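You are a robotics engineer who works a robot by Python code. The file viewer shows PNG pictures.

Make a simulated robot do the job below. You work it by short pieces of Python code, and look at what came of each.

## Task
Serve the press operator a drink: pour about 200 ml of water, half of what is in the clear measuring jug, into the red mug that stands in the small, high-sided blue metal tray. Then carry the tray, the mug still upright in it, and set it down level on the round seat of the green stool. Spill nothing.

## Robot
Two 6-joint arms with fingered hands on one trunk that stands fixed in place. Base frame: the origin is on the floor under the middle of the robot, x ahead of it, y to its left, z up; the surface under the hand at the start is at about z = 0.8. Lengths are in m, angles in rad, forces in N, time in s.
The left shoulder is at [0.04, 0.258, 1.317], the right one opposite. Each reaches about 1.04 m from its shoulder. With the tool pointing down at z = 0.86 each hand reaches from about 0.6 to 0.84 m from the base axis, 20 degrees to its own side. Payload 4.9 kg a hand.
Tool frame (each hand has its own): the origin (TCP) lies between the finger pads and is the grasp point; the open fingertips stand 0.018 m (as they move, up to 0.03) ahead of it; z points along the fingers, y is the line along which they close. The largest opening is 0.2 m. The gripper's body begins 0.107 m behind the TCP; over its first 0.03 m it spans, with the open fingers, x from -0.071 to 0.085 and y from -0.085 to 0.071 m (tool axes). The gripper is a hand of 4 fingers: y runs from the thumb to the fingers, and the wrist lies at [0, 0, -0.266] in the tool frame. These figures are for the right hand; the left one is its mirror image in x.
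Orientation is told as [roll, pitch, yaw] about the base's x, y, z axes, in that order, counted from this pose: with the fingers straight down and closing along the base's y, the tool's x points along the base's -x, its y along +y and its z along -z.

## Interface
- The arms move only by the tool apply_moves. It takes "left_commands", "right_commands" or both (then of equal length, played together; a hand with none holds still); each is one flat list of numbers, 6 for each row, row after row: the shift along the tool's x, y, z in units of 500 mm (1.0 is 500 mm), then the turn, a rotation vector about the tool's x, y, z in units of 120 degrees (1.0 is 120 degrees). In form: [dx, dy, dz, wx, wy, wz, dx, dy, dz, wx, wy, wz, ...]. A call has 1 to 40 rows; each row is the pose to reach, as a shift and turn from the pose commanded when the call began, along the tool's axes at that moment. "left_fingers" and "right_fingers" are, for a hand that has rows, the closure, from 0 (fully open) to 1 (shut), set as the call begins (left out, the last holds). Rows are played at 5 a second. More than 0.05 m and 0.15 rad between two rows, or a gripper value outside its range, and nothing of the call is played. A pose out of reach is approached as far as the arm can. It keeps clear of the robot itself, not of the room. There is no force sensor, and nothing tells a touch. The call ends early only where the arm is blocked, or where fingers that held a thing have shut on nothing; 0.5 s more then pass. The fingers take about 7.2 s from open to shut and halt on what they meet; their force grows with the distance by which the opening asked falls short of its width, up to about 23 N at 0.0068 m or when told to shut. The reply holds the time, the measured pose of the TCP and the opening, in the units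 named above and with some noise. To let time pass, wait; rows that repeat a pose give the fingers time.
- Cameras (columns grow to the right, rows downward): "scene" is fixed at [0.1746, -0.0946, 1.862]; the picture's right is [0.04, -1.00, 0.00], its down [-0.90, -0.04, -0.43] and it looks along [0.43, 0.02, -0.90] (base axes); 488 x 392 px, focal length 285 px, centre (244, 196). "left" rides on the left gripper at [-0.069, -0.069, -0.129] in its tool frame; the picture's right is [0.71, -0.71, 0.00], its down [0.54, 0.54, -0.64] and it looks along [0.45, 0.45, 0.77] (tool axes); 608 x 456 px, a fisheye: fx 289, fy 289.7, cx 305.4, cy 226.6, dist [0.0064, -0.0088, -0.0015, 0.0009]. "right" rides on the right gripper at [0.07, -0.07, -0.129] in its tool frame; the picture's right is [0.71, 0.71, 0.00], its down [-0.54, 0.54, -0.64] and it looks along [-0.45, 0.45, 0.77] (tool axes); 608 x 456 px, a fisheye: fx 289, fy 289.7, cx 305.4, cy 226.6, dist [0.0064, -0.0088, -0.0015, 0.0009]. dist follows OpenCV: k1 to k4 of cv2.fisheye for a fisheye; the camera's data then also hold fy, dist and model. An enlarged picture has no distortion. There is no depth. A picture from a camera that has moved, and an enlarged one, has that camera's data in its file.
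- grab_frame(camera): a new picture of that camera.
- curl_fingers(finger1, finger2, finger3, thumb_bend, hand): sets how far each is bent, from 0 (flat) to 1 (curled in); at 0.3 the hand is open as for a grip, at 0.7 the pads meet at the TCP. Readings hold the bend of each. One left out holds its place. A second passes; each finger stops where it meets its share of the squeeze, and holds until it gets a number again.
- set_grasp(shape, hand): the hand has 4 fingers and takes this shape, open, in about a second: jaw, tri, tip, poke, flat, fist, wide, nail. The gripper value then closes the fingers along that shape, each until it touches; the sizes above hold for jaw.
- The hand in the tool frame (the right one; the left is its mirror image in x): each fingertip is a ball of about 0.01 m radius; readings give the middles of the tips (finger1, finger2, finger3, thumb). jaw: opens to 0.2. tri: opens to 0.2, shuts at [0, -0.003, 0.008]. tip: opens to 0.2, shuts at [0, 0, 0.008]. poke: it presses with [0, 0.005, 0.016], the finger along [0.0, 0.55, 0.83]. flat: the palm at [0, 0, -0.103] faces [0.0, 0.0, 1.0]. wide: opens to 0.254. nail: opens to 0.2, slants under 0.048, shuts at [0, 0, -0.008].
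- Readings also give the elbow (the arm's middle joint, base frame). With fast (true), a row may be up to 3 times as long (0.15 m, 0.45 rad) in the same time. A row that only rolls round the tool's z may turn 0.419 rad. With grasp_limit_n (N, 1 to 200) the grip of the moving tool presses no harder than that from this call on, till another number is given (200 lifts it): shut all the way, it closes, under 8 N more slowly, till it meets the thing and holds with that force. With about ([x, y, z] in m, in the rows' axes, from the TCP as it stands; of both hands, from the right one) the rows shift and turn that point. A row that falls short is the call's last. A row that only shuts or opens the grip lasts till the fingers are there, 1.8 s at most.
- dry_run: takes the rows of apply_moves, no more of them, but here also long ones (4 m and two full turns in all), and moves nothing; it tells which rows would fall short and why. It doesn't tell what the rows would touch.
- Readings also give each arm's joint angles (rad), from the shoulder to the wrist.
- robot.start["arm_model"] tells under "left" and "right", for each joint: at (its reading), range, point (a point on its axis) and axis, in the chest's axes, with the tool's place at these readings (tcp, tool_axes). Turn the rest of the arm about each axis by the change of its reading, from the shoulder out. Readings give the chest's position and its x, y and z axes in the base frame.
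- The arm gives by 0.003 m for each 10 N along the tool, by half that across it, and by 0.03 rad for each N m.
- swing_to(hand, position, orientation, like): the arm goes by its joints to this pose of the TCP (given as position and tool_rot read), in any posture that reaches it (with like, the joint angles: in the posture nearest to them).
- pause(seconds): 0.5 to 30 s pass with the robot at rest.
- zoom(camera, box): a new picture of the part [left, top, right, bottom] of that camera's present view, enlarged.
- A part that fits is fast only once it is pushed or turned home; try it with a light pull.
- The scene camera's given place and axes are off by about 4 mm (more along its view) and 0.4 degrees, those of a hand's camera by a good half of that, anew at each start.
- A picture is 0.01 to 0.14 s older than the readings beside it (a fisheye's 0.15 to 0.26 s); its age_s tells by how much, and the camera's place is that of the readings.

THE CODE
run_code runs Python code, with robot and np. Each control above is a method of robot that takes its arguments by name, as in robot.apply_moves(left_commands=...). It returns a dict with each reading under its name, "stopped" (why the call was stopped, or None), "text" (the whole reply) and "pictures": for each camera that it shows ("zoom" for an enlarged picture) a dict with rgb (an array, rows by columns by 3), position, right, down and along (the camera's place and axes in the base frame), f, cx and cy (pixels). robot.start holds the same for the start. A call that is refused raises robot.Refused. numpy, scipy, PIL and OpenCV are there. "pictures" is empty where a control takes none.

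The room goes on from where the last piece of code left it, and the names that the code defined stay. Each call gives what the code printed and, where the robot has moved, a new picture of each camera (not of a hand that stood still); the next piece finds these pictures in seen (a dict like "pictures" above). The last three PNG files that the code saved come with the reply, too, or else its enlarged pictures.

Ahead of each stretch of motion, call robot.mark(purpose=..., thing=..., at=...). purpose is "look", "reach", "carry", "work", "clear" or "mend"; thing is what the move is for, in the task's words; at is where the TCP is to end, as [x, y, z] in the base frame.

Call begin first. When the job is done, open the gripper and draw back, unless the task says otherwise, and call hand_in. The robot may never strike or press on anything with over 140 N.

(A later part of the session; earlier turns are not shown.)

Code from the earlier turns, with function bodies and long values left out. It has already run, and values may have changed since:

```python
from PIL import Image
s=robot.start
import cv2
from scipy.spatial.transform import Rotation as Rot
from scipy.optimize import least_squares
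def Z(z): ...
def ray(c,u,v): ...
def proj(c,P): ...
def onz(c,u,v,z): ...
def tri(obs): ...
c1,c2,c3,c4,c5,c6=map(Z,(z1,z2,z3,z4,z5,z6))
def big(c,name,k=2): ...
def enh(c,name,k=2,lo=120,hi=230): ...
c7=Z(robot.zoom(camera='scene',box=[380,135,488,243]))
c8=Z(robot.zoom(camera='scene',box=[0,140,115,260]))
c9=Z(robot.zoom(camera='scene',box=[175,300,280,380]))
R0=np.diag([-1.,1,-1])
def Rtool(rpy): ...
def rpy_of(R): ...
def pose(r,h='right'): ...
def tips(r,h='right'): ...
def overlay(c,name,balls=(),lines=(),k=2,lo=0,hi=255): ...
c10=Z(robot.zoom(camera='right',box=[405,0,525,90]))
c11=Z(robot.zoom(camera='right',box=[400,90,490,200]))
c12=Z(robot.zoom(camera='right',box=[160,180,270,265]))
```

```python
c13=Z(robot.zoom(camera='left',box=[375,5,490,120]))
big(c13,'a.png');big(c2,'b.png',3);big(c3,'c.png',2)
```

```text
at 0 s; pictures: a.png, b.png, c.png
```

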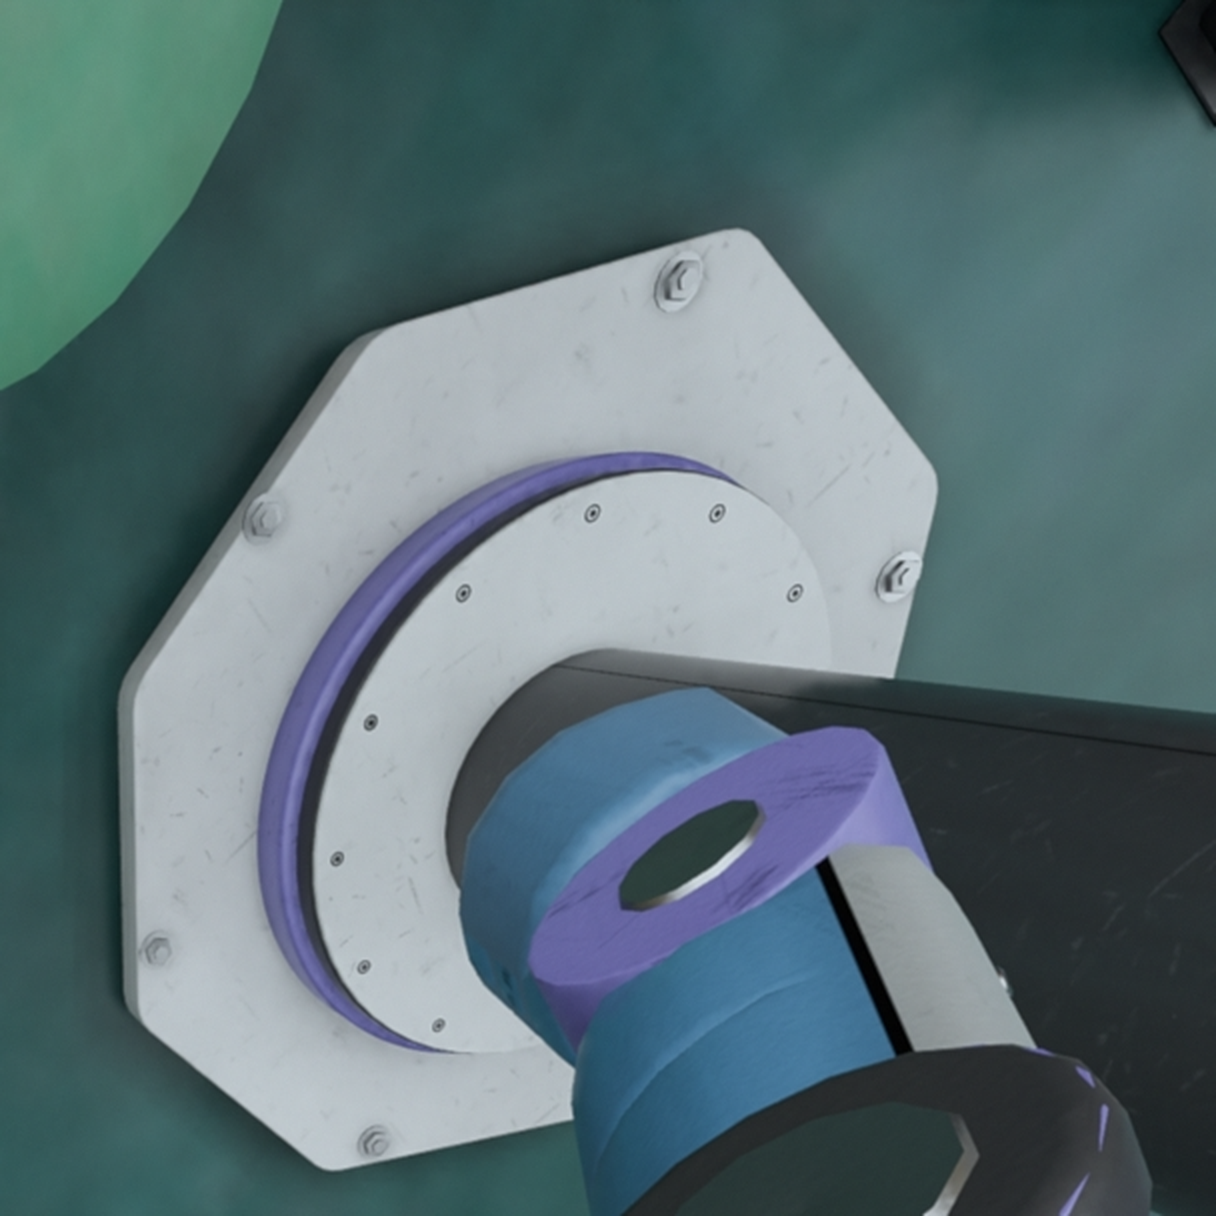

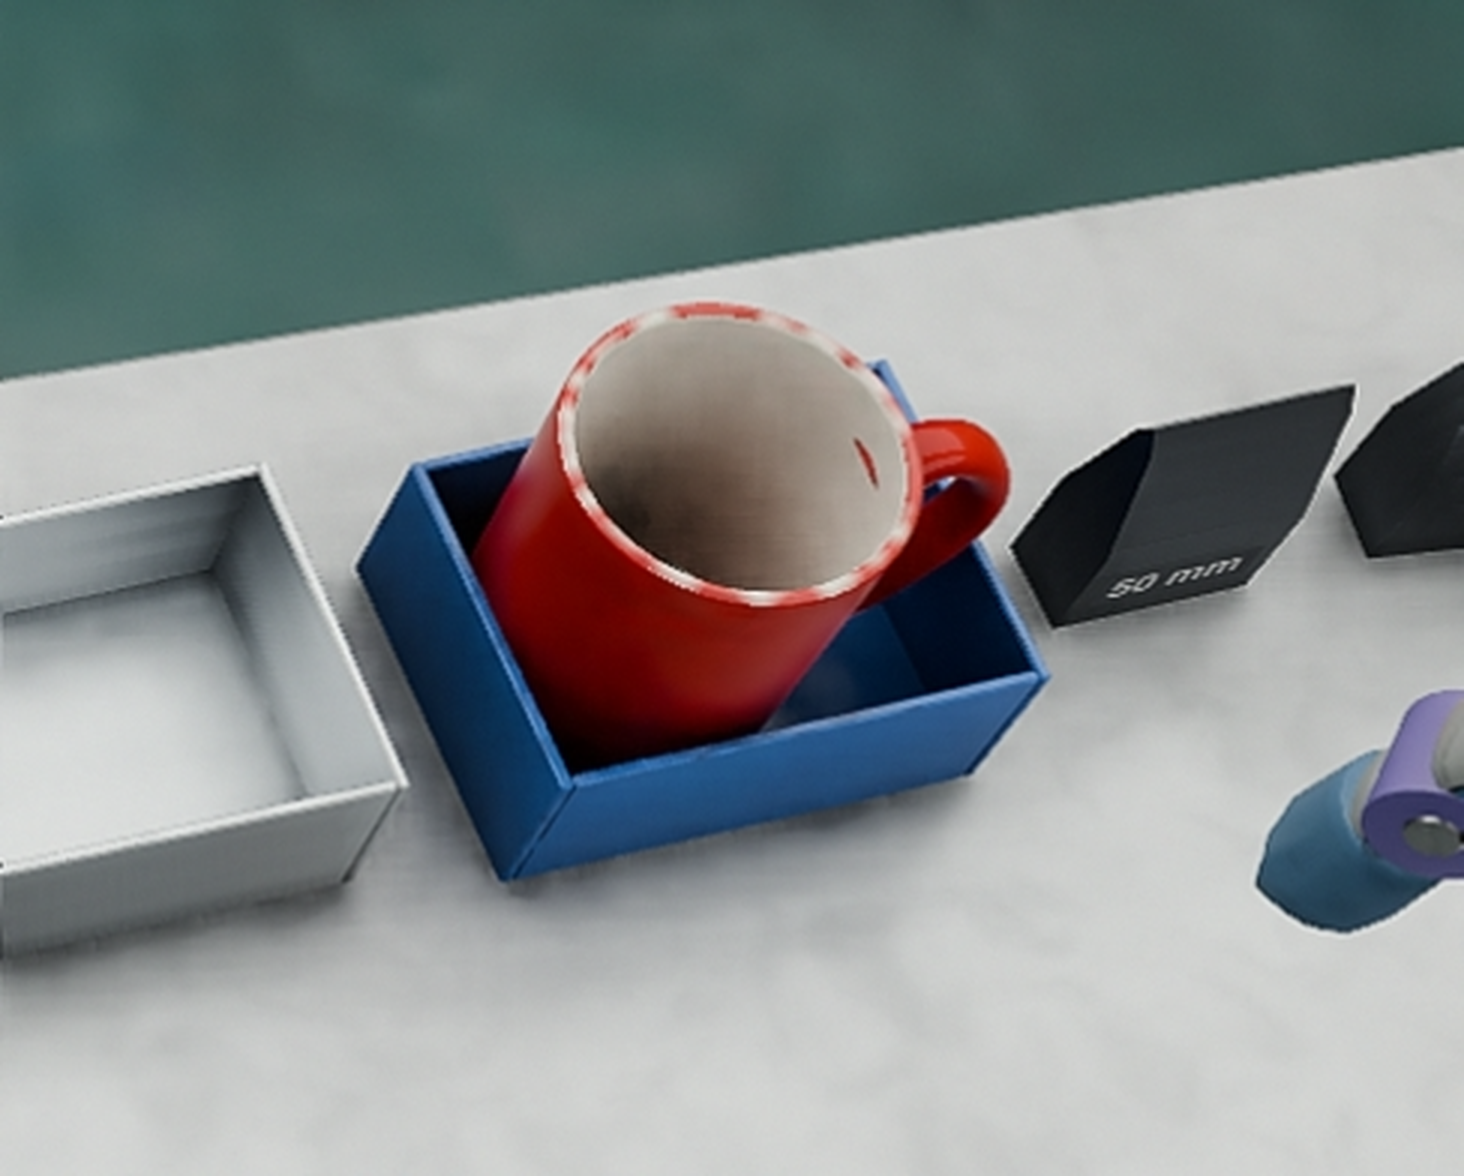

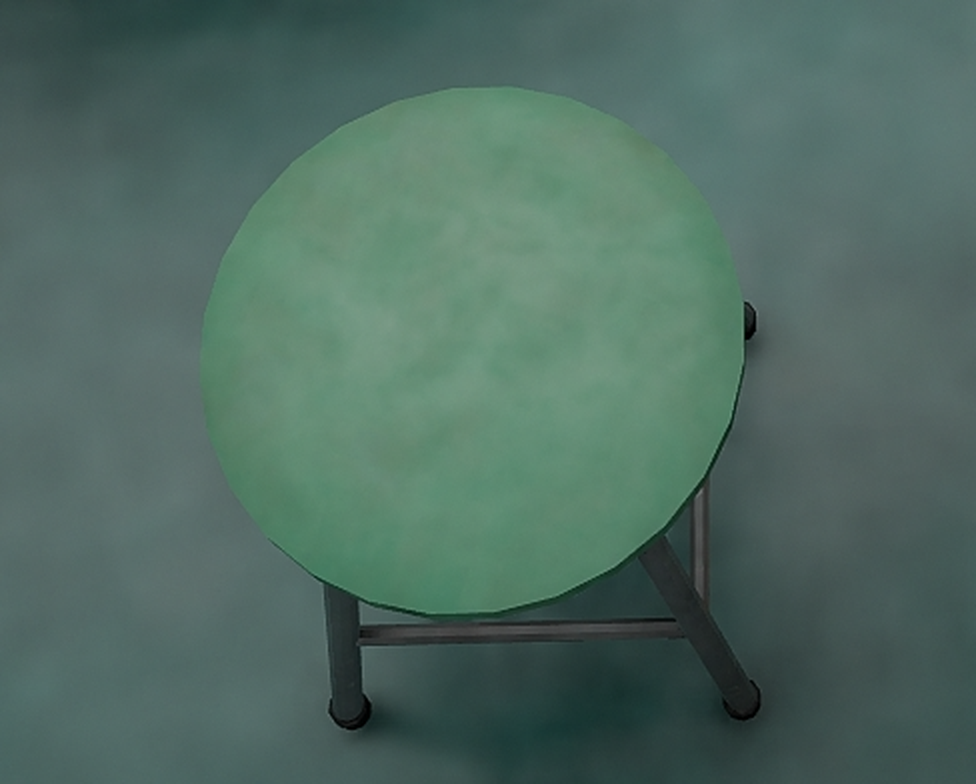

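```python
for c in (c1,c2,c3,c7,c8,c9): c['cam']='scene'
for c in (c4,c5,c10,c11,c12): c['cam']='right'
for c in (c6,c13): c['cam']='left'
for n in ('scene','left','right'): s['pictures'][n]['cam']=n
def corr(c,X):
    e=X['e_'+c['cam']]; M=np.c_[c['right'],c['down'],c['along']]
    U,_,Vt=np.linalg.svd(M);M=U@Vt
    M2=M@Rot.from_rotvec(e[3:]).as_matrix()
    d=dict(c);d['position']=np.array(c['position'])+M@e[:3];d['right'],d['down'],d['along']=M2.T
    return d
def rp(c,P,u,v,X,sig=0.0006):  # angular residual
    cc=corr(c,X);o,d=ray(cc,u,v);q=P-o;q=q/np.linalg.norm(q);return (q-d)/sig
def rc(c,pts,C,X,sig=0.0007):  # circle (x,y,z,r)
    cc=corr(c,X);return np.array([(np.linalg.norm(onz(cc,u,v,C[2])[:2]-C[:2])-C[3])/sig for u,v in pts])
scr={'c9':[(269,485),(367.5,386),(493,354),(614.5,396),(702.5,502.5)],
 'c10':[(450,170),(391.5,361),(402,509.5),(471,590),(580,592),(707,516)],
 'c13':[(795.5,593),(717.5,513),(593,513),(463.5,593.5),(371,722.5),(337.5,859),(364,967),(439,1025)]}
SC=[]
for n,L in scr.items():
    c=globals()[n]
    for u,v in L:
        P=onz(c,u/2,v/2,0.08);a=np.degrees(np.arctan2(P[1],P[0]));SC.append((c,u/2,v/2,np.radians(round(a/30)*30)))
def trayP(T,i,j,k):  # T: x,y,yaw,depth(W),len(L),z0,h ; i: +far, j:+left
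    a=T[2];return np.array([T[0],T[1],T[5]+k*T[6]])+i*T[3]/2*np.array([np.cos(a),np.sin(a),0])+j*T[4]/2*np.array([-np.sin(a),np.cos(a),0])
TR=[(c2,566/3,781/3,(-1,1,1)),(c2,1049/3,676/3,(-1,-1,1)),(c2,413/3,464/3,(1,1,1)),(c2,887/3,360/3,(1,-1,1)),(c2,502/3,882/3,(-1,1,0)),(c2,972/3,773/3,(-1,-1,0)),(c2,357/3,568/3,(1,1,0)),
    (c5,450,209,(-1,1,1)),(c5,114,209,(-1,-1,1)),(c5,451,390,(1,1,1)),(c5,143,391,(1,-1,1)),(c5,449,138,(-1,1,0)),(c5,132,139,(-1,-1,0))]
H2=lambda L,k=2:[(u/k,v/k) for u,v in L]
CIRC=[(c2,H2([(559,425),(585,355),(640,315),(705,302),(780,316),(860,362),(912,430),(922,490),(900,555),(850,595),(770,606),(690,590),(610,540),(572,485)],3),'mug'),
 (c5,[(214,400),(230,360),(270,331),(325,320),(380,332),(425,368),(442,410),(425,450),(385,477),(335,486),(280,476),(232,443)],'mug'),
 (c1,H2([(343,350),(353,290),(385,244),(520,198),(590,211),(660,249),(720,310),(752,380),(759,440),(356,420),(390,482),(440,535)]),'rim'),
 (c4,H2([(271,620),(280,520),(310,420),(277,720),(305,810),(360,895),(450,965),(750,970),(830,905),(890,800),(920,700),(928,620),(918,520),(885,420)]),'rim'),
 (c1,H2([(254,440),(270,375),(310,335),(385,315),(450,328),(510,365),(560,425),(582,500),(565,570),(520,612),(450,632),(380,620),(310,575),(270,515)]),'wat'),
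 (c4,H2([(362,570),(385,440),(450,345),(520,305),(595,292),(680,310),(760,375),(812,480),(827,570),(810,680),(760,770),(680,832),(595,848),(510,830),(430,765),(378,670)]),'wat'),
 (c3,H2([(201,350),(220,260),(295,163),(395,102),(510,87),(625,126),(708,207),(744,315),(730,423),(665,530),(555,597),(430,614),(315,576),(235,495)]),'stool'),
 (c6,[(62,58),(97,124),(143,180),(196,218),(248,239),(303,243),(361,230),(417,200),(471,152),(518,91),(555,20)],'stool'),
 (c11,H2([(660,522),(612,582),(553,660),(522,750),(509,845),(521,925),(552,987),(600,1028)]),'stool')]
PTS={'g1':[(c2,407/3,785/3),(c5,541,228)],'g2':[(c2,263/3,464/3),(c5,534,407)],
 'd1':[(c2,1055/3,627/3),(c12,886/2,527/2)],'d2':[(c2,1247/3,586/3),(c12,677/2,528/2)],'d3':[(c2,1355/3,384/3),(c12,613/2,757/2)],'d4':[(c2,1012/3,547/3),(c12,903/2,603/2)],
 'e1':[(c7,303/2,187/2),(c12,540/2,527/2)],'e2':[(c7,484/2,92/2),(c12,89/2,725/2)],
 'spout':[(c1,683/2,620/2),(c4,587/2,132/2)],
 'b1':[(c9,435/2,172/2),(c10,730/2,602/2),(c13,267/2,519/2)],'b2':[(c9,801/2,329/2),(c10,366/2,789/2),(c13,685/2,277/2)]}
# finger screws: (camera,u,v,hand,radial dir,side dir,name)
FS=[(c7,422/2,261/2,'right',(0,1),(1,0),'pip'),(c7,329/2,298/2,'right',(0,1),(1,0),'dip'),(c7,601/2,571/2,'right',(1,0),(0,1),'pip'),(c7,520/2,650/2,'right',(1,0),(0,1),'dip'),(c7,951/2,586/2,'right',(0,-1),(1,0),'dip'),
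(c8,366/2,146/2,'left',(-1,0),(0,-1),'pip'),(c8,432/2,170/2,'left',(-1,0),(0,-1),'dip'),(c8,592/2,442/2,'left',(0,-1),(1,0),'dip'),(c8,194/2,612/2,'left',(1,0),(0,-1),'pip'),(c8,253/2,682/2,'left',(1,0),(0,-1),'dip'),
(c10,336/2,1036/2,'right',(1,0),(0,-1),'dip'),(c11,992/2,484/2,'right',(1,0),(0,-1),'pip'),(c13,690/2,852/2,'left',(0,-1),(-1,0),'dip')]
P0={h:(np.array(s['arm_model'][h]['tcp'])+[0,0,1.317],np.array(s['arm_model'][h]['tool_axes']).T) for h in('left','right')}
X={'e_scene':np.zeros(6),'e_right':np.zeros(6),'e_left':np.zeros(6),'scr':np.array([.148,.08]),'tray':np.array([.84,-.55,.3,.092,.12,.8,.043]),
 'mug':np.array([.837,-.533,.89,.04]),'rim':np.array([.465,-.58,.955,.06]),'wat':np.array([.465,-.58,.85,.05]),'stool':np.array([.55,.1,.6,.14]),'pip':np.array([.09,.012,-.05]),'dip':np.array([.1,.011,-.015])}
for k,v in PTS.items(): X[k]=tri(v)[0]
EXTRA=[]
def resid(X):
    r=[X['e_scene']/np.array([.004,.004,.006,.007,.007,.007]),X['e_right']/np.array([.002,.002,.003,.004,.004,.004]),X['e_left']/np.array([.002,.002,.003,.004,.004,.004])]
    for c,u,v,a in SC: r.append(rp(c,np.array([X['scr'][0]*np.cos(a),X['scr'][0]*np.sin(a),X['scr'][1]]),u,v,X))
    for c,u,v,ijk in TR: r.append(rp(c,trayP(X['tray'],*ijk),u,v,X,.0008))
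    for c,p,n in CIRC: r.append(rc(c,p,X[n],X))
    for k,L in PTS.items():
        for c,u,v in L: r.append(rp(c,X[k],u,v,X,.001))
    for c,u,v,h,rd,sd,n in FS:
        q=X[n];Pt=np.r_[q[0]*np.array(rd)+q[1]*np.array(sd),q[2]];p,R=P0[h] if c['cam']=='scene' else pose(s,h)
        r.append(rp(c,p+R@Pt,u,v,X,.001 if c['cam']=='scene' else .006))
    r.append((X['rim'][:2]-X['wat'][:2])/.0005)
    r.append(np.array([X[k][2]-X['tray'][5] for k in('d1','d2','d4','e1')])/.001)
    for f in EXTRA: r.append(f(X))
    return np.concatenate(r)
def solve(X,resid):
    ks=list(X);sz=np.cumsum([0]+[len(X[k]) for k in ks])
    un=lambda x:{k:x[sz[i]:sz[i+1]] for i,k in enumerate(ks)}
    f=least_squares(lambda x:resid(un(x)),np.concatenate([X[k] for k in ks]),loss='soft_l1',x_scale=.001,max_nfev=30)
    cov=np.linalg.pinv(f.jac.T@f.jac)
    print('rms',np.sqrt(np.mean(f.fun**2)),'max',np.abs(f.fun).max())
    return un(f.x),un(np.sqrt(np.diag(cov)))
X,SD=solve(X,resid)
for k in X: print(k,X[k],SD[k])
```

```text
rms 6.728047922319355 max 79.36407274268731
e_scene [-0.0019  0.0022  0.0013 -0.005  -0.0003  0.0095] [0.0013 0.0012 0.002  0.0007 0.0011 0.0005]
e_right [ 0.002   0.0018 -0.0015  0.0014 -0.0015 -0.0022] [0.0008 0.0014 0.0018 0.0011 0.0021 0.0016]
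e_left [ 0.0019 -0.0002  0.0001  0.0011  0.0034  0.0016] [0.0013 0.0014 0.0017 0.0011 0.0019 0.0018]
scr [0.1435 0.1373] [0.0005 0.0056]
tray [ 0.8286 -0.5485  0.2788  0.0889  0.1196  0.7976  0.0439] [0.0014 0.001  0.0036 0.0006 0.0005 0.003  0.0007]
mug [ 0.8245 -0.5311  0.8957  0.0397] [0.0013 0.0009 0.0027 0.0002]
rim [ 0.4631 -0.5799  0.943   0.0604] [0.0006 0.0006 0.0024 0.0002]
wat [ 0.4628 -0.5798  0.8519  0.0518] [0.0006 0.0007 0.0025 0.0002]
stool [0.5902 0.1372 0.4455 0.16  ] [0.0015 0.0006 0.0041 0.0005]
pip [ 0.0934  0.0116 -0.0564] [0.0005 0.0008 0.0024]
dip [ 0.1065  0.01   -0.0163] [0.0004 0.0005 0.0023]
g1 [ 0.7695 -0.4687  0.8402] [0.0019 0.001  0.0034]
g2 [ 0.855  -0.4446  0.8409] [0.0023 0.001  0.0035]
d1 [ 0.8431 -0.644   0.7976] [0.0019 0.0014 0.0032]
d2 [ 0.8567 -0.6916  0.7977] [0.0019 0.0015 0.0032]
d3 [ 0.8691 -0.6886  0.8644] [0.0032 0.0017 0.0043]
d4 [ 0.8652 -0.6372  0.7976] [0.0019 0.0014 0.0032]
e1 [ 0.8655 -0.7227  0.7976] [0.002  0.0017 0.0032]
e2 [ 0.8926 -0.8004  0.8626] [0.0044 0.0028 0.0052]
spout [ 0.3944 -0.6019  0.9476] [0.0006 0.0007 0.0032]
b1 [0.2369 0.0886 0.2456] [0.0019 0.0012 0.0057]
b2 [ 0.2318 -0.0835  0.3012] [0.0038 0.0052 0.0134]
at 0 s; pictures: none, as the robot has not moved
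```

```python
for k in('b1','b2'): PTS.pop(k);X.pop(k)
SC=[]
for n,L in scr.items():
    c=globals()[n]
    for u,v in L:
        P=onz(corr(c,X),u/2,v/2,0.137);a=np.degrees(np.arctan2(P[1],P[0]));SC.append((c,u/2,v/2,np.radians(round(a/30)*30)));print(n,round(a,1),end='; ')
print()
for c,L in((c9,[(435,172),(801,329),(111,452)]),(c10,[(730,602),(366,789)]),(c13,[(267,519),(685,277),(160,949),(378,1142),(907,574)])):
    print([onz(corr(c,X),u/2,v/2,0.04) for u,v in L])
X,SD=solve(X,resid)
for k in X: print(k,X[k],SD[k])
def circ(C,n=90):
    t=np.linspace(0,2*np.pi,n);return np.c_[C[0]+C[3]*np.cos(t),C[1]+C[3]*np.sin(t),np.full(n,C[2])]
for c,p,n in CIRC: print(n,rc(c,p,X[n],X,.001))
```

```text
c9 60.0; c9 30.1; c9 0.1; c9 -29.8; c9 -59.8; c10 -90.0; c10 -60.0; c10 -30.1; c10 0.0; c10 30.2; c10 59.9; c13 -90.1; c13 -60.0; c13 -30.1; c13 0.0; c13 30.0; c13 60.1; c13 90.1; c13 120.1; 
[array([0.2442, 0.0484, 0.04  ]), array([ 0.163, -0.184,  0.04 ]), array([0.0804, 0.2345, 0.04  ])]
[array([0.0748, 0.2373, 0.04  ]), array([0.2376, 0.0531, 0.04  ])]
[array([0.2384, 0.0451, 0.04  ]), array([ 0.1595, -0.1898,  0.04  ]), array([0.077 , 0.2301, 0.04  ]), array([-0.1657,  0.1821,  0.04  ]), array([-0.0838, -0.2382,  0.04  ])]
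rms 0.5932292348735585 max 2.9863634556743475
e_scene [-0.0022  0.0024  0.002  -0.0051 -0.      0.0094] [0.0013 0.0011 0.0019 0.0007 0.0011 0.0005]
e_right [ 0.002   0.0013 -0.001   0.0013 -0.0015 -0.0024] [0.0008 0.0014 0.0017 0.0011 0.0021 0.0016]
e_left [ 0.0021 -0.0007  0.0007  0.0014  0.003   0.0016] [0.0013 0.0014 0.0017 0.0011 0.0019 0.0018]
scr [0.1435 0.1361] [0.0005 0.0055]
tray [ 0.8284 -0.5485  0.2791  0.0889  0.1196  0.7972  0.0439] [0.0014 0.001  0.0036 0.0006 0.0005 0.003  0.0007]
mug [ 0.8244 -0.5311  0.8952  0.0397] [0.0013 0.0009 0.0026 0.0002]
rim [ 0.4631 -0.5799  0.9424  0.0604] [0.0006 0.0006 0.0024 0.0002]
wat [ 0.4628 -0.5799  0.8513  0.0518] [0.0006 0.0007 0.0024 0.0002]
stool [0.5902 0.1372 0.4447 0.16  ] [0.0015 0.0006 0.004  0.0005]
pip [ 0.0934  0.0116 -0.0557] [0.0005 0.0008 0.0023]
dip [ 0.1065  0.01   -0.0157] [0.0004 0.0005 0.0023]
g1 [ 0.7695 -0.4687  0.8396] [0.0019 0.001  0.0034]
g2 [ 0.8549 -0.4446  0.8404] [0.0023 0.001  0.0034]
d1 [ 0.843  -0.644   0.7972] [0.0019 0.0014 0.0031]
d2 [ 0.8566 -0.6915  0.7973] [0.0019 0.0015 0.0031]
d3 [ 0.8688 -0.6884  0.8641] [0.0032 0.0016 0.0042]
d4 [ 0.8651 -0.6372  0.7972] [0.0019 0.0014 0.0031]
e1 [ 0.8654 -0.7227  0.7972] [0.002  0.0016 0.0031]
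e2 [ 0.8904 -0.7993  0.8643] [0.0041 0.0027 0.005 ]
spout [ 0.3945 -0.602   0.9469] [0.0006 0.0007 0.0031]
mug [-0.0856  0.1124  0.371   0.4591 -0.3447 -0.7093 -0.2968 -0.2512  0.5747
  1.0432 -0.1116 -0.2934 -0.1064 -0.2607]
mug [ 0.1659 -0.3249  0.0088  0.6829  0.192  -0.9622 -0.0068 -0.0499  0.1988
  0.2768  0.0662 -0.1614]
rim [-0.2923 -0.0095 -0.5814 -0.9645 -0.1848  0.0554  0.2455 -0.5148 -0.9354
 -0.2034 -0.1094  0.3797]
rim [-0.5802 -0.0973  0.8329  0.298   0.8305  0.7746 -0.0979  1.6643  1.7608
  0.1974 -0.2045 -0.2366 -0.2342  0.0621]
wat [-0.8667 -0.2369 -0.1457  0.1322  0.1424 -0.2531 -0.0213  0.1395 -0.0725
 -0.677  -0.0326  0.6586  0.8446 -0.3053]
wat [-0.2377  0.6994  0.994   0.2881 -0.0591  0.0152 -0.3514 -0.7984 -0.1954
  0.4349  0.8566  0.8572 -0.0048 -0.0199 -0.6036 -0.4709]
stool [-0.615   1.3411 -0.9368  0.4436  0.3811 -1.4107 -0.8431 -0.0775  0.337
  1.7493 -0.0212  0.0775  0.088  -0.1193]
stool [ 0.3964  0.351   0.0754 -0.7086 -0.2683 -0.2716 -0.0861  0.1514  0.249
  0.4292 -0.4334]
stool [-1.9182 -2.0905  1.9611  0.229  -0.0017  0.2576  0.8667 -0.5061]
at 0 s; pictures: none, as the robot has not moved
```

```python
AM=s['arm_model'];CH=np.array([0,0,1.317])
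def fk(q,h='right',full=False):
    m=AM[h];R=np.eye(3);t=np.zeros(3);pts=[]
    for i in range(7):
        a=np.array(m['axis'][i]);p=np.array(m['point'][i]);pts.append(R@p+t+CH)
        if np.linalg.norm(a)<.5: continue
        Ri=Rot.from_rotvec(a/np.linalg.norm(a)*(q[i]-m['at'][i])).as_matrix()
        t=t+R@(p-Ri@p);R=R@Ri
    out=(R@np.array(m['tcp'])+t+CH,R@np.array(m['tool_axes']).T)
    return out+(np.array(pts),) if full else out
def ik(p,R,q0,h='right'):
    idx=[0,1,3,4,5,6];rg=np.array(AM[h]['range'])[idx]
    def f(x):
        q=np.zeros(7);q[idx]=x;pp,RR=fk(q,h);return np.r_[pp-p,.3*Rot.from_matrix(RR@R.T).as_rotvec()]
    r=least_squares(f,np.clip(np.array(q0)[idx],rg[:,0]+1e-4,rg[:,1]-1e-4),bounds=(rg[:,0],rg[:,1]))
    q=np.zeros(7);q[idx]=r.x;return q,np.linalg.norm(r.fun)
SH=np.array([.04,-.2581,1.317])
for q4 in (.035,.1,.15,.2,.3,.4,.5):
    q=np.array(AM['right']['at']);q[3]=q4;print(q4,np.linalg.norm(fk(q,full=True)[2][5]-SH))
CMD=[P0['right'][0].copy(),Rot.from_matrix(P0['right'][1]).as_matrix()]
def rows_of(poses):
    p0,Rc=CMD;out=[]
    for p,R in poses: out+=list(Rc.T@(p-p0)/.5)+list(Rot.from_matrix(Rc.T@R).as_rotvec()/np.radians(120))
    return [float(v) for v in out]
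def tilt(az,t): # turns the tool's z (down) toward azimuth az
    return Rot.from_rotvec(t*np.array([np.sin(az),-np.cos(az),0])).as_matrix()
az=np.arctan2(.1372+.258,.59-.04);u=np.array([np.cos(az),np.sin(az),0])
for tau,d in((15,.08),(15,.09),(15,.1),(12,.1),(12,.11)):
    R=tilt(az,np.radians(tau))@Rtool([0,0,az]);p=np.array([.5902,.1372,.471])-d*u-.018*R[:,2]
    r=robot.dry_run(right_commands=rows_of([(np.array([.6,-.1,.95]),R),(p+[0,0,.1],R),(p,R)]))
    print(tau,d,np.linalg.norm(p-.266*R[:,2]-SH),r['text'])
sc=corr(s['pictures']['scene'],X)
print([onz(sc,u_,v_,.797) for u_,v_ in[(290,156),(350,375),(487,125)]])
```

```text
0.035 0.7720460866877773
0.1 0.7733307758248987
0.15 0.7737638215918866
0.2 0.7737137814718654
0.3 0.7721648718616319
0.4 0.7686879303376962
0.5 0.7632916744528913
15 0.08 0.7754786795044725 right hand would fall short: row 1, 2, 3 (row 1: joint 2 at its end (1 is at the shoulder); short by 0.344 m and 0.716 rad; no clear posture reaches the last pose from here)
right fingertips at the last pose, as now bent (base frame): [[0.438, 0.028, 0.452], [0.459, 0.177, 0.48], [0.609, 0.15, 0.509], [0.587, 0.0, 0.48]]
15 0.09 0.7687571987176559 right hand would fall short: row 1, 2, 3 (row 1: joint 2 at its end (1 is at the shoulder); short by 0.344 m and 0.716 rad; no clear posture reaches the last pose from here)
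right fingertips at the last pose, as now bent (base frame): [[0.429, 0.022, 0.452], [0.451, 0.172, 0.48], [0.6, 0.145, 0.509], [0.579, -0.006, 0.48]]
15 0.1 0.7621076556461264 right hand would fall short: row 1, 2, 3 (row 1: joint 2 at its end (1 is at the shoulder); short by 0.344 m and 0.716 rad; no clear posture reaches the last pose from here)
right fingertips at the last pose, as now bent (base frame): [[0.421, 0.016, 0.452], [0.443, 0.166, 0.48], [0.592, 0.139, 0.509], [0.571, -0.012, 0.48]]
12 0.1 0.7691770209567086 right hand would fall short: row 1, 2, 3 (row 1: joint 2 at its end (1 is at the shoulder); short by 0.349 m and 0.733 rad; no clear posture reaches the last pose from here)
right fingertips at the last pose, as now bent (base frame): [[0.421, 0.015, 0.458], [0.444, 0.166, 0.481], [0.594, 0.14, 0.503], [0.571, -0.012, 0.481]]
12 0.11 0.7624726775496398 right hand would fall short: row 1, 2, 3 (row 1: joint 2 at its end (1 is at the shoulder); short by 0.349 m and 0.733 rad; no clear posture reaches the last pose from here)
right fingertips at the last pose, as now bent (base frame): [[0.413, 0.01, 0.458], [0.436, 0.16, 0.481], [0.586, 0.134, 0.503], [0.563, -0.018, 0.481]]
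[array([ 0.8753, -0.2655,  0.797 ]), array([ 0.058 , -0.4287,  0.797 ]), array([ 1.0765, -1.1844,  0.797 ])]
at 0 s; pictures: scene
```

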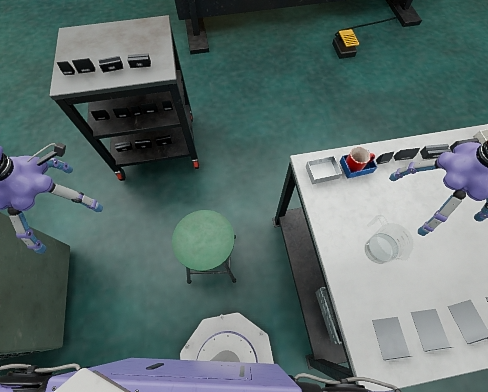

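```python
TZ=.7972;JC=np.array([.463,-.5799]);JAZ=np.arctan2(-.602-JC[1],.3945-JC[0])%(2*np.pi)
print('spout az',np.degrees(JAZ),np.hypot(-.602-JC[1],.3945-JC[0]))
cc1=corr(c1,X);cc4=corr(c4,X)
hp=onz(cc4,613/2,1149/2,.91);print('handle',hp,np.degrees(np.arctan2(*(hp[:2]-JC)[::-1])),np.linalg.norm(hp[:2]-JC))
from scipy.optimize import brentq
rin=lambda z:.0518+(z-.8513)*(.0580-.0518)/(.9424-.8513)
for ml,(u_,v_) in {1000:(711,428),875:(686,440),750:(661,451),625:(635,464),500:(610,475),375:(584,487)}.items():
    z=brentq(lambda z:np.linalg.norm(onz(cc1,u_/2,v_/2,z)[:2]-JC)-rin(z)-.002,.8,.95);P=onz(cc1,u_/2,v_/2,z)
    zz=np.linspace(.8,z,200);print(ml,P,np.degrees(np.arctan2(*(P[:2]-JC)[::-1])),np.trapezoid(np.pi*rin(zz)**2,zz)*1e6)
overlay(cc1,'a.png',lines=[circ(X['rim']),circ(X['wat']),circ([*JC,TZ,.05])],k=3,lo=130,hi=225)
def allik(p,R):
    out=[];rng=np.random.default_rng(0);rg=np.array(AM['right']['range'])
    for i in range(30):
        q,e=ik(p,R,rng.uniform(rg[:,0],rg[:,1]))
        if e<1e-4 and not any(np.abs(q-o).max()<.02 for o in out): out.append(q)
    return out
RJ=Rtool([0,0,JAZ-np.pi-np.pi/4])
for z in(.907,1.0,1.04,1.08):
    print(z);[print('  ',q) for q in allik(np.r_[JC,z],RJ)]
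```

```text
spout az 197.8811404337376 0.07197680181836368
handle [ 0.5605 -0.5472  0.91  ] 18.535701622240488 0.10281240375816451
1000 [ 0.4596 -0.6382  0.9187] -93.29596298138468 1023.6310221847206
875 [ 0.4595 -0.6373  0.9057] -93.45517125784944 896.5227233570915
750 [ 0.4597 -0.6364  0.8926] -93.32324584159974 771.1074464621003
625 [ 0.4594 -0.6354  0.8784] -93.660724888547 640.7700208647237
500 [ 0.4596 -0.6345  0.8646] -93.52661205674724 517.7047753159444
375 [ 0.4597 -0.6335  0.8497] -93.56283509104037 390.79743895392335
0.907
   [-0.598   1.9246  0.      1.7284 -1.6175  1.0839  1.9368]
   [-0.0594  1.2167  0.      1.7282 -2.5423  1.9048  1.5789]
   [-0.598   1.925   0.      1.7281  2.1095 -1.084  -0.6199]
   [-0.0594  1.2171  0.      1.7282  1.825  -1.9047 -0.3372]
1.0
1.04
1.08
at 0 s; pictures: a.png
```

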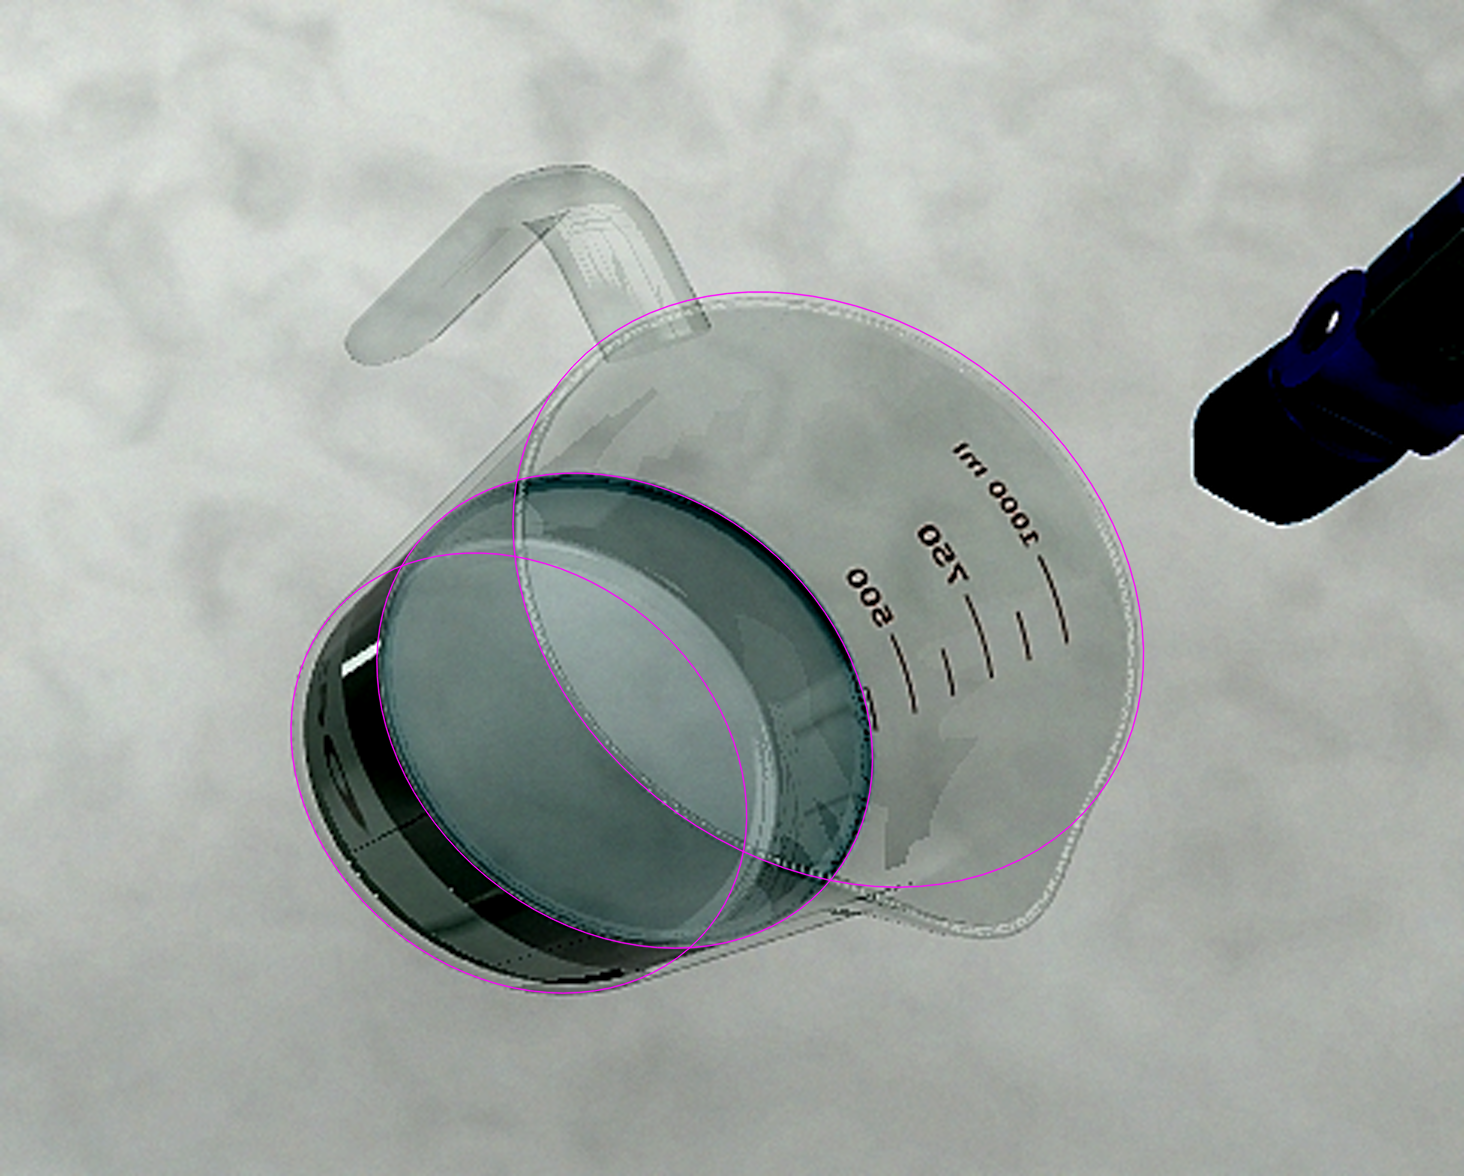

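```python
ZR=.9424;ZF=.8024
def vol(theta,rl,zl=ZR):
    zz=np.linspace(ZF,ZR,400);r=rin(zz);a=rl-(zl-zz)/np.tan(theta)
    a=np.clip(a/r,-1,1);return np.trapezoid(r*r*(np.arccos(a)-a*np.sqrt(1-a*a)),zz)*1e6
for t in range(48,82,2): print(t,round(vol(np.radians(t),.0705)),round(vol(np.radians(t),.058)))
qs=np.array(AM['right']['at'])
pre=np.array([.478,-.578,1.0])
qpre,e=ik(pre,RJ,[0,1.2,0,1.72,-2.5,1.9,1.58]);print(qpre,e)
for a in np.linspace(0,1,7):
    p,R=fk(qs+(qpre-qs)*a);print(p,rpy_of(R))
MUG=X['mug']
ZG=.905
lip_t=RJ.T@(np.r_[JC+.0715*np.array([np.cos(JAZ),np.sin(JAZ)]),ZR]-np.r_[JC,ZG]);print('lip',lip_t)
def Rz(a): return Rot.from_euler('z',a).as_matrix()
def jugpose(lip,az,th):
    R=tilt(az+np.pi,th)@Rz(az-JAZ)@RJ;return lip-R@lip_t,R
for azd in(170,185,198,205):
  a=np.radians(azd);q=qpre
  for th,h in((40,.11),(50,.04),(55,.025),(65,.02),(75,.02)):
    p,R=jugpose(MUG[:3]+[-.012*np.cos(a),-.012*np.sin(a),h],a,np.radians(th));q,e=ik(p,R,q);print(azd,th,q,round(e,4),round(np.linalg.norm(p-.266*R[:,2]-SH),3))
T=X['tray'];ua=np.array([np.cos(T[2]),np.sin(T[2]),0]);ul=np.array([-ua[1],ua[0],0])
for tau in(27,30,35):
    R=tilt(T[2],np.radians(tau))@Rtool([0,0,T[2]]);p=np.r_[T[:2],TZ+.035]-.01*ua-.018*R[:,2]
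    print('tray',tau,np.linalg.norm(p-.266*R[:,2]-SH),allik(p,R))
    R=tilt(az,np.radians(tau))@Rtool([0,0,az]);p=np.array([.5902,.1372,.445+.035])-.065*u-.018*R[:,2]
    print('stool',tau,p-.266*R[:,2],np.linalg.norm(p-.266*R[:,2]-SH),allik(p,R))
```

```text
48 515 640
50 468 600
52 420 558
54 372 513
56 326 467
58 282 422
60 241 377
62 202 335
64 166 294
66 133 255
68 103 218
70 76 183
72 53 150
74 33 119
76 17 91
78 6 66
80 1 43
[ 0.1064  1.2748  0.      1.7499 -2.5865  2.1435  1.475 ] 1.507089781796135e-11
[ 0.506  -0.5757  1.195 ] [-0.     -0.0001 -0.5114]
[ 0.4855 -0.5983  1.1628] [-0.0106  0.0188 -0.4988]
[ 0.4711 -0.6118  1.1283] [-0.0173  0.0303 -0.4867]
[ 0.4633 -0.6163  1.0931] [-0.02    0.0339 -0.4765]
[ 0.4622 -0.612   1.0588] [-0.0185  0.0296 -0.4698]
[ 0.4673 -0.599   1.0273] [-0.0121  0.0179 -0.4682]
[ 0.478 -0.578  1.   ] [ 0.     -0.     -0.4733]
lip [ 0.0506 -0.0506 -0.0374]
170 40 [ 1.383   0.4054  0.      0.0349 -2.8623  0.8692  1.6307] 0.0498 0.757
170 50 [ 1.297   0.3614  0.      0.0349 -2.8623  0.6354  1.7637] 0.0319 0.738
170 55 [ 1.2583  0.3582  0.      0.0349 -2.7295  0.5121  1.7115] 0.041 0.728
170 65 [ 1.1891  0.3668  0.      0.0349 -2.0648  0.3176  1.1821] 0.0603 0.71
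170 75 [ 1.1052  0.3677  0.      0.0349 -0.9485  0.3673  0.0806] 0.0705 0.699
185 40 [ 1.4063  0.3958  0.      0.0349 -2.8623  1.0019  1.3801] 0.0197 0.764
185 50 [ 1.2954  0.3954  0.      0.0349 -2.5932  0.7914  1.2755] 0.0216 0.747
185 55 [ 1.251   0.4055  0.      0.0349 -2.377   0.7188  1.1282] 0.0287 0.74
185 65 [ 1.1844  0.4271  0.      0.0349 -1.9056  0.6679  0.74  ] 0.0431 0.724
185 75 [ 1.1114  0.4388  0.      0.0349 -1.4296  0.7227  0.2938] 0.0503 0.716
198 40 [ 1.4096  0.3956  0.      0.0581 -2.8623  1.1499  1.1455] 0.0012 0.774
198 50 [ 1.2918  0.4204  0.      0.0349 -2.4815  0.9623  0.9481] 0.0081 0.762
198 55 [ 1.2482  0.4332  0.      0.0349 -2.2956  0.9224  0.8218] 0.0126 0.757
198 65 [ 1.1864  0.4589  0.      0.0349 -1.9508  0.9199  0.5504] 0.022 0.746
198 75 [ 1.1225  0.4755  0.      0.0349 -1.6298  0.9767  0.2719] 0.0259 0.741
205 40 [ 1.347   0.4044  0.      0.1696 -2.8434  1.2749  1.0157] 0.0054 0.78
205 50 [ 1.28    0.4307  0.      0.0549 -2.4651  1.0659  0.8114] 0.0 0.772
205 55 [ 1.2485  0.4441  0.      0.0349 -2.2923  1.0298  0.6921] 0.0026 0.769
205 65 [ 1.1894  0.4712  0.      0.0349 -1.9923  1.0418  0.4657] 0.0094 0.761
205 75 [ 1.1294  0.4896  0.      0.0349 -1.7172  1.0991  0.2403] 0.0115 0.758
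tray 27 0.7685061699264067 [array([ 1.0019,  0.4522,  0.    ,  0.3997,  0.9347, -1.2991, -2.0026])]
stool 27 [0.4327 0.024  0.733 ] 0.7581701538574617 [array([ 0.2752, -0.3992,  0.    ,  0.5684,  2.7164,  0.5456,  1.0728]), array([ 0.2751, -0.3991,  0.    ,  0.569 , -0.147 , -0.5462, -1.7906])]
tray 30 0.7615941899525617 [array([ 0.914 ,  0.4697,  0.    ,  0.5227,  1.0051, -1.2972, -1.9923]), array([ 0.9141,  0.4695,  0.    ,  0.5224, -2.8611,  1.2967,  0.4245])]
stool 30 [0.4221 0.0164 0.726 ] 0.7554417029935137 [array([ 0.2392, -0.3916,  0.    ,  0.6025,  2.8004,  0.4863,  1.0141]), array([ 0.2391, -0.3915,  0.    ,  0.6031, -0.0942, -0.4869, -1.8805])]
tray 35 0.7516779828318711 [array([ 0.8099,  0.4961,  0.    ,  0.647 ,  1.1001, -1.2478, -2.0145]), array([ 0.8099,  0.4958,  0.    ,  0.6468, -2.7325,  1.2474,  0.4359])]
stool 35 [0.4051 0.0042 0.7126] 0.7532463165922403 [array([ 0.1966, -0.3761,  0.    ,  0.6287,  0.0418, -0.3791, -2.0721])]
at 0 s; pictures: none, as the robot has not moved
```

```python
def ik2(p,R,q0):
    q0=np.array(q0,float).copy();q0[3]=max(q0[3],.7)
    idx=[0,1,3,4,5,6];lo=np.array([-1.15,-1,.175,-9,-9,-9]);hi=np.array([2.9,1.57,2.5,9,9,9])
    def f(x):
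        q=np.zeros(7);q[idx]=x;pp,RR=fk(q);return np.r_[pp-p,.3*Rot.from_matrix(RR@R.T).as_rotvec()]
    r=least_squares(f,np.clip(q0[idx],lo+1e-3,hi-1e-3),bounds=(lo,hi));q=np.zeros(7);q[idx]=r.x;return q,round(float(np.linalg.norm(r.fun)),4)
for p in([.5,-.58,1.13],[.55,-.58,1.13],[.6,-.58,1.13],[.52,-.58,1.1],[.5,-.58,1.05],[.478,-.578,1.0]):
    print(p,ik2(np.array(p),RJ,[.3,1.1,0,1.6,1.8,-2.2,-.3]))
for fam,q0 in(('neg',[.8,.5,0,.7,1.2,-1.2,-1.5]),('pos',[.8,.5,0,.7,-2.5,1.2,1.])):
 for azd in(185,198,205):
  a=np.radians(azd)
  for th,h in((40,.11),(45,.05),(52,.025),(62,.02),(69,.02)):
    p,R=jugpose(MUG[:3]+[-.012*np.cos(a),-.012*np.sin(a),h],a,np.radians(th));q,e=ik2(p,R,q0);print(fam,azd,th,q,e,round(np.linalg.norm(p-.266*R[:,2]-SH),3))
qe,_=ik2(np.array([.55,-.58,1.13]),RJ,[.3,1.1,0,1.6,1.8,-2.2,-.3])
for a in np.linspace(0,1,9):
    p,R=fk(qs+(qe-qs)*a);print(p,R[:,2])
```

```text
[0.5, -0.58, 1.13] (array([ 0.4975,  1.1429,  0.    ,  1.6955,  2.7812, -3.1416,  0.6067]), 0.0085)
[0.55, -0.58, 1.13] (array([ 0.5907,  1.0067,  0.    ,  1.6086,  2.6131, -3.1416,  0.5196]), 0.0313)
[0.6, -0.58, 1.13] (array([ 0.7407,  0.8262,  0.    ,  1.4424,  2.3583, -3.1417,  0.3756]), 0.0448)
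[0.52, -0.58, 1.1] (array([ 0.5111,  1.0418,  0.    ,  1.6462,  2.6542, -3.1416,  0.5512]), 0.009)
[0.5, -0.58, 1.05] (array([ 0.3498,  1.1126,  0.    ,  1.6882,  2.2116, -2.5915,  0.074 ]), 0.0)
[0.478, -0.578, 1.0] (array([ 0.1064,  1.2752,  0.    ,  1.7499,  2.0404, -2.1434, -0.1817]), 0.0)
neg 185 40 [ 1.1693  0.3886  0.      0.492   0.8065 -1.2433 -0.9369] 0.0 0.764
neg 185 45 [ 1.0257  0.3985  0.      0.5678  0.865  -1.0794 -1.0318] 0.0 0.758
neg 185 52 [ 0.8842  0.4188  0.      0.7014  0.9527 -0.9463 -1.106 ] 0.0 0.746
neg 185 62 [ 0.7354  0.45    0.      0.8541  1.0861 -0.7723 -1.2241] 0.0 0.729
neg 185 69 [ 0.6555  0.4669  0.      0.918   1.2174 -0.6403 -1.3673] 0.0 0.72
neg 198 40 [ 1.3397  0.3971  0.      0.1851  0.9288 -1.2149 -1.3035] 0.0 0.774
neg 198 45 [ 1.1516  0.4117  0.      0.3415  1.0595 -1.1272 -1.3829] 0.0 0.771
neg 198 52 [ 0.9886  0.437   0.      0.5135  1.2143 -1.0532 -1.4531] 0.0 0.762
neg 198 62 [ 0.8342  0.4739  0.      0.6751  1.4323 -0.9454 -1.5821] 0.0 0.749
neg 198 69 [ 0.7577  0.4938  0.      0.7329  1.613  -0.868  -1.7264] 0.0 0.743
neg 205 40 [ 1.344   0.4047  0.      0.175   1.0088 -1.2777 -1.4136] 0.0054 0.78
neg 205 45 [ 1.2449  0.4165  0.      0.175   1.1321 -1.1478 -1.5754] 0.0046 0.779
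neg 205 52 [ 1.136   0.4387  0.      0.2563  1.317  -1.0971 -1.6962] 0.0 0.773
neg 205 62 [ 0.933   0.4781  0.      0.5061  1.5652 -1.0637 -1.7555] 0.0 0.763
neg 205 69 [ 0.8573  0.4982  0.      0.5643  1.7517 -1.0227 -1.8741] 0.0 0.759
pos 185 40 [ 1.1694  0.3884  0.      0.4916 -3.0231  1.2428  1.5166] 0.0 0.764
pos 185 45 [ 1.0258  0.3983  0.      0.5675 -2.8586  1.0789  1.5276] 0.0 0.758
pos 185 52 [ 0.8843  0.4186  0.      0.7012 -2.6901  0.946   1.5342] 0.0 0.746
pos 185 62 [ 0.7354  0.4498  0.      0.854  -2.4567  0.772   1.5161] 0.0 0.729
pos 185 69 [ 0.6556  0.4666  0.      0.918  -2.2529  0.6401  1.4455] 0.0 0.72
pos 198 40 [ 1.3419  0.3968  0.      0.1812 -2.8814  1.2127  1.1682] 0.0 0.774
pos 198 45 [ 1.1517  0.4115  0.      0.3411 -2.6942  1.1268  1.1463] 0.0 0.771
pos 198 52 [ 0.9886  0.4368  0.      0.5134 -2.4931  1.0528  1.1225] 0.0 0.762
pos 198 62 [ 0.8342  0.4736  0.      0.6751 -2.21    0.9451  1.0587] 0.0 0.749
pos 198 69 [ 0.7577  0.4935  0.      0.733  -1.9842  0.8677  0.9597] 0.0 0.743
pos 205 40 [ 1.3439  0.4046  0.      0.175  -2.8439  1.2774  1.0167] 0.0054 0.78
pos 205 45 [ 1.2448  0.4163  0.      0.175  -2.6348  1.1475  0.9407] 0.0046 0.779
pos 205 52 [ 1.1361  0.4385  0.      0.256  -2.4177  1.0967  0.852 ] 0.0 0.773
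pos 205 62 [ 0.933   0.4779  0.      0.5061 -2.1488  1.0634  0.8137] 0.0 0.763
pos 205 69 [ 0.8573  0.498   0.      0.5644 -1.9371  1.0224  0.7203] 0.0 0.759
[ 0.506  -0.5757  1.195 ] [ 0.     -0.0001 -1.    ]
[ 0.6304 -0.5129  1.2535] [ 0.545   0.3494 -0.7621]
[ 0.7142 -0.541   1.3856] [ 0.9174  0.3286 -0.2245]
[ 0.7245 -0.6689  1.4618] [ 0.9882 -0.0987  0.1174]
[ 0.6846 -0.7909  1.4025] [ 0.8431 -0.5358 -0.0455]
[ 0.6301 -0.805   1.264 ] [ 0.6171 -0.5987 -0.5107]
[ 0.5737 -0.7233  1.1567] [ 0.3599 -0.3331 -0.8715]
[ 0.5296 -0.6357  1.1198] [ 0.1305 -0.0762 -0.9885]
[ 0.5378 -0.5842  1.1191] [ 0.0867  0.0152 -0.9961]
at 0 s; pictures: none, as the robot has not moved
```

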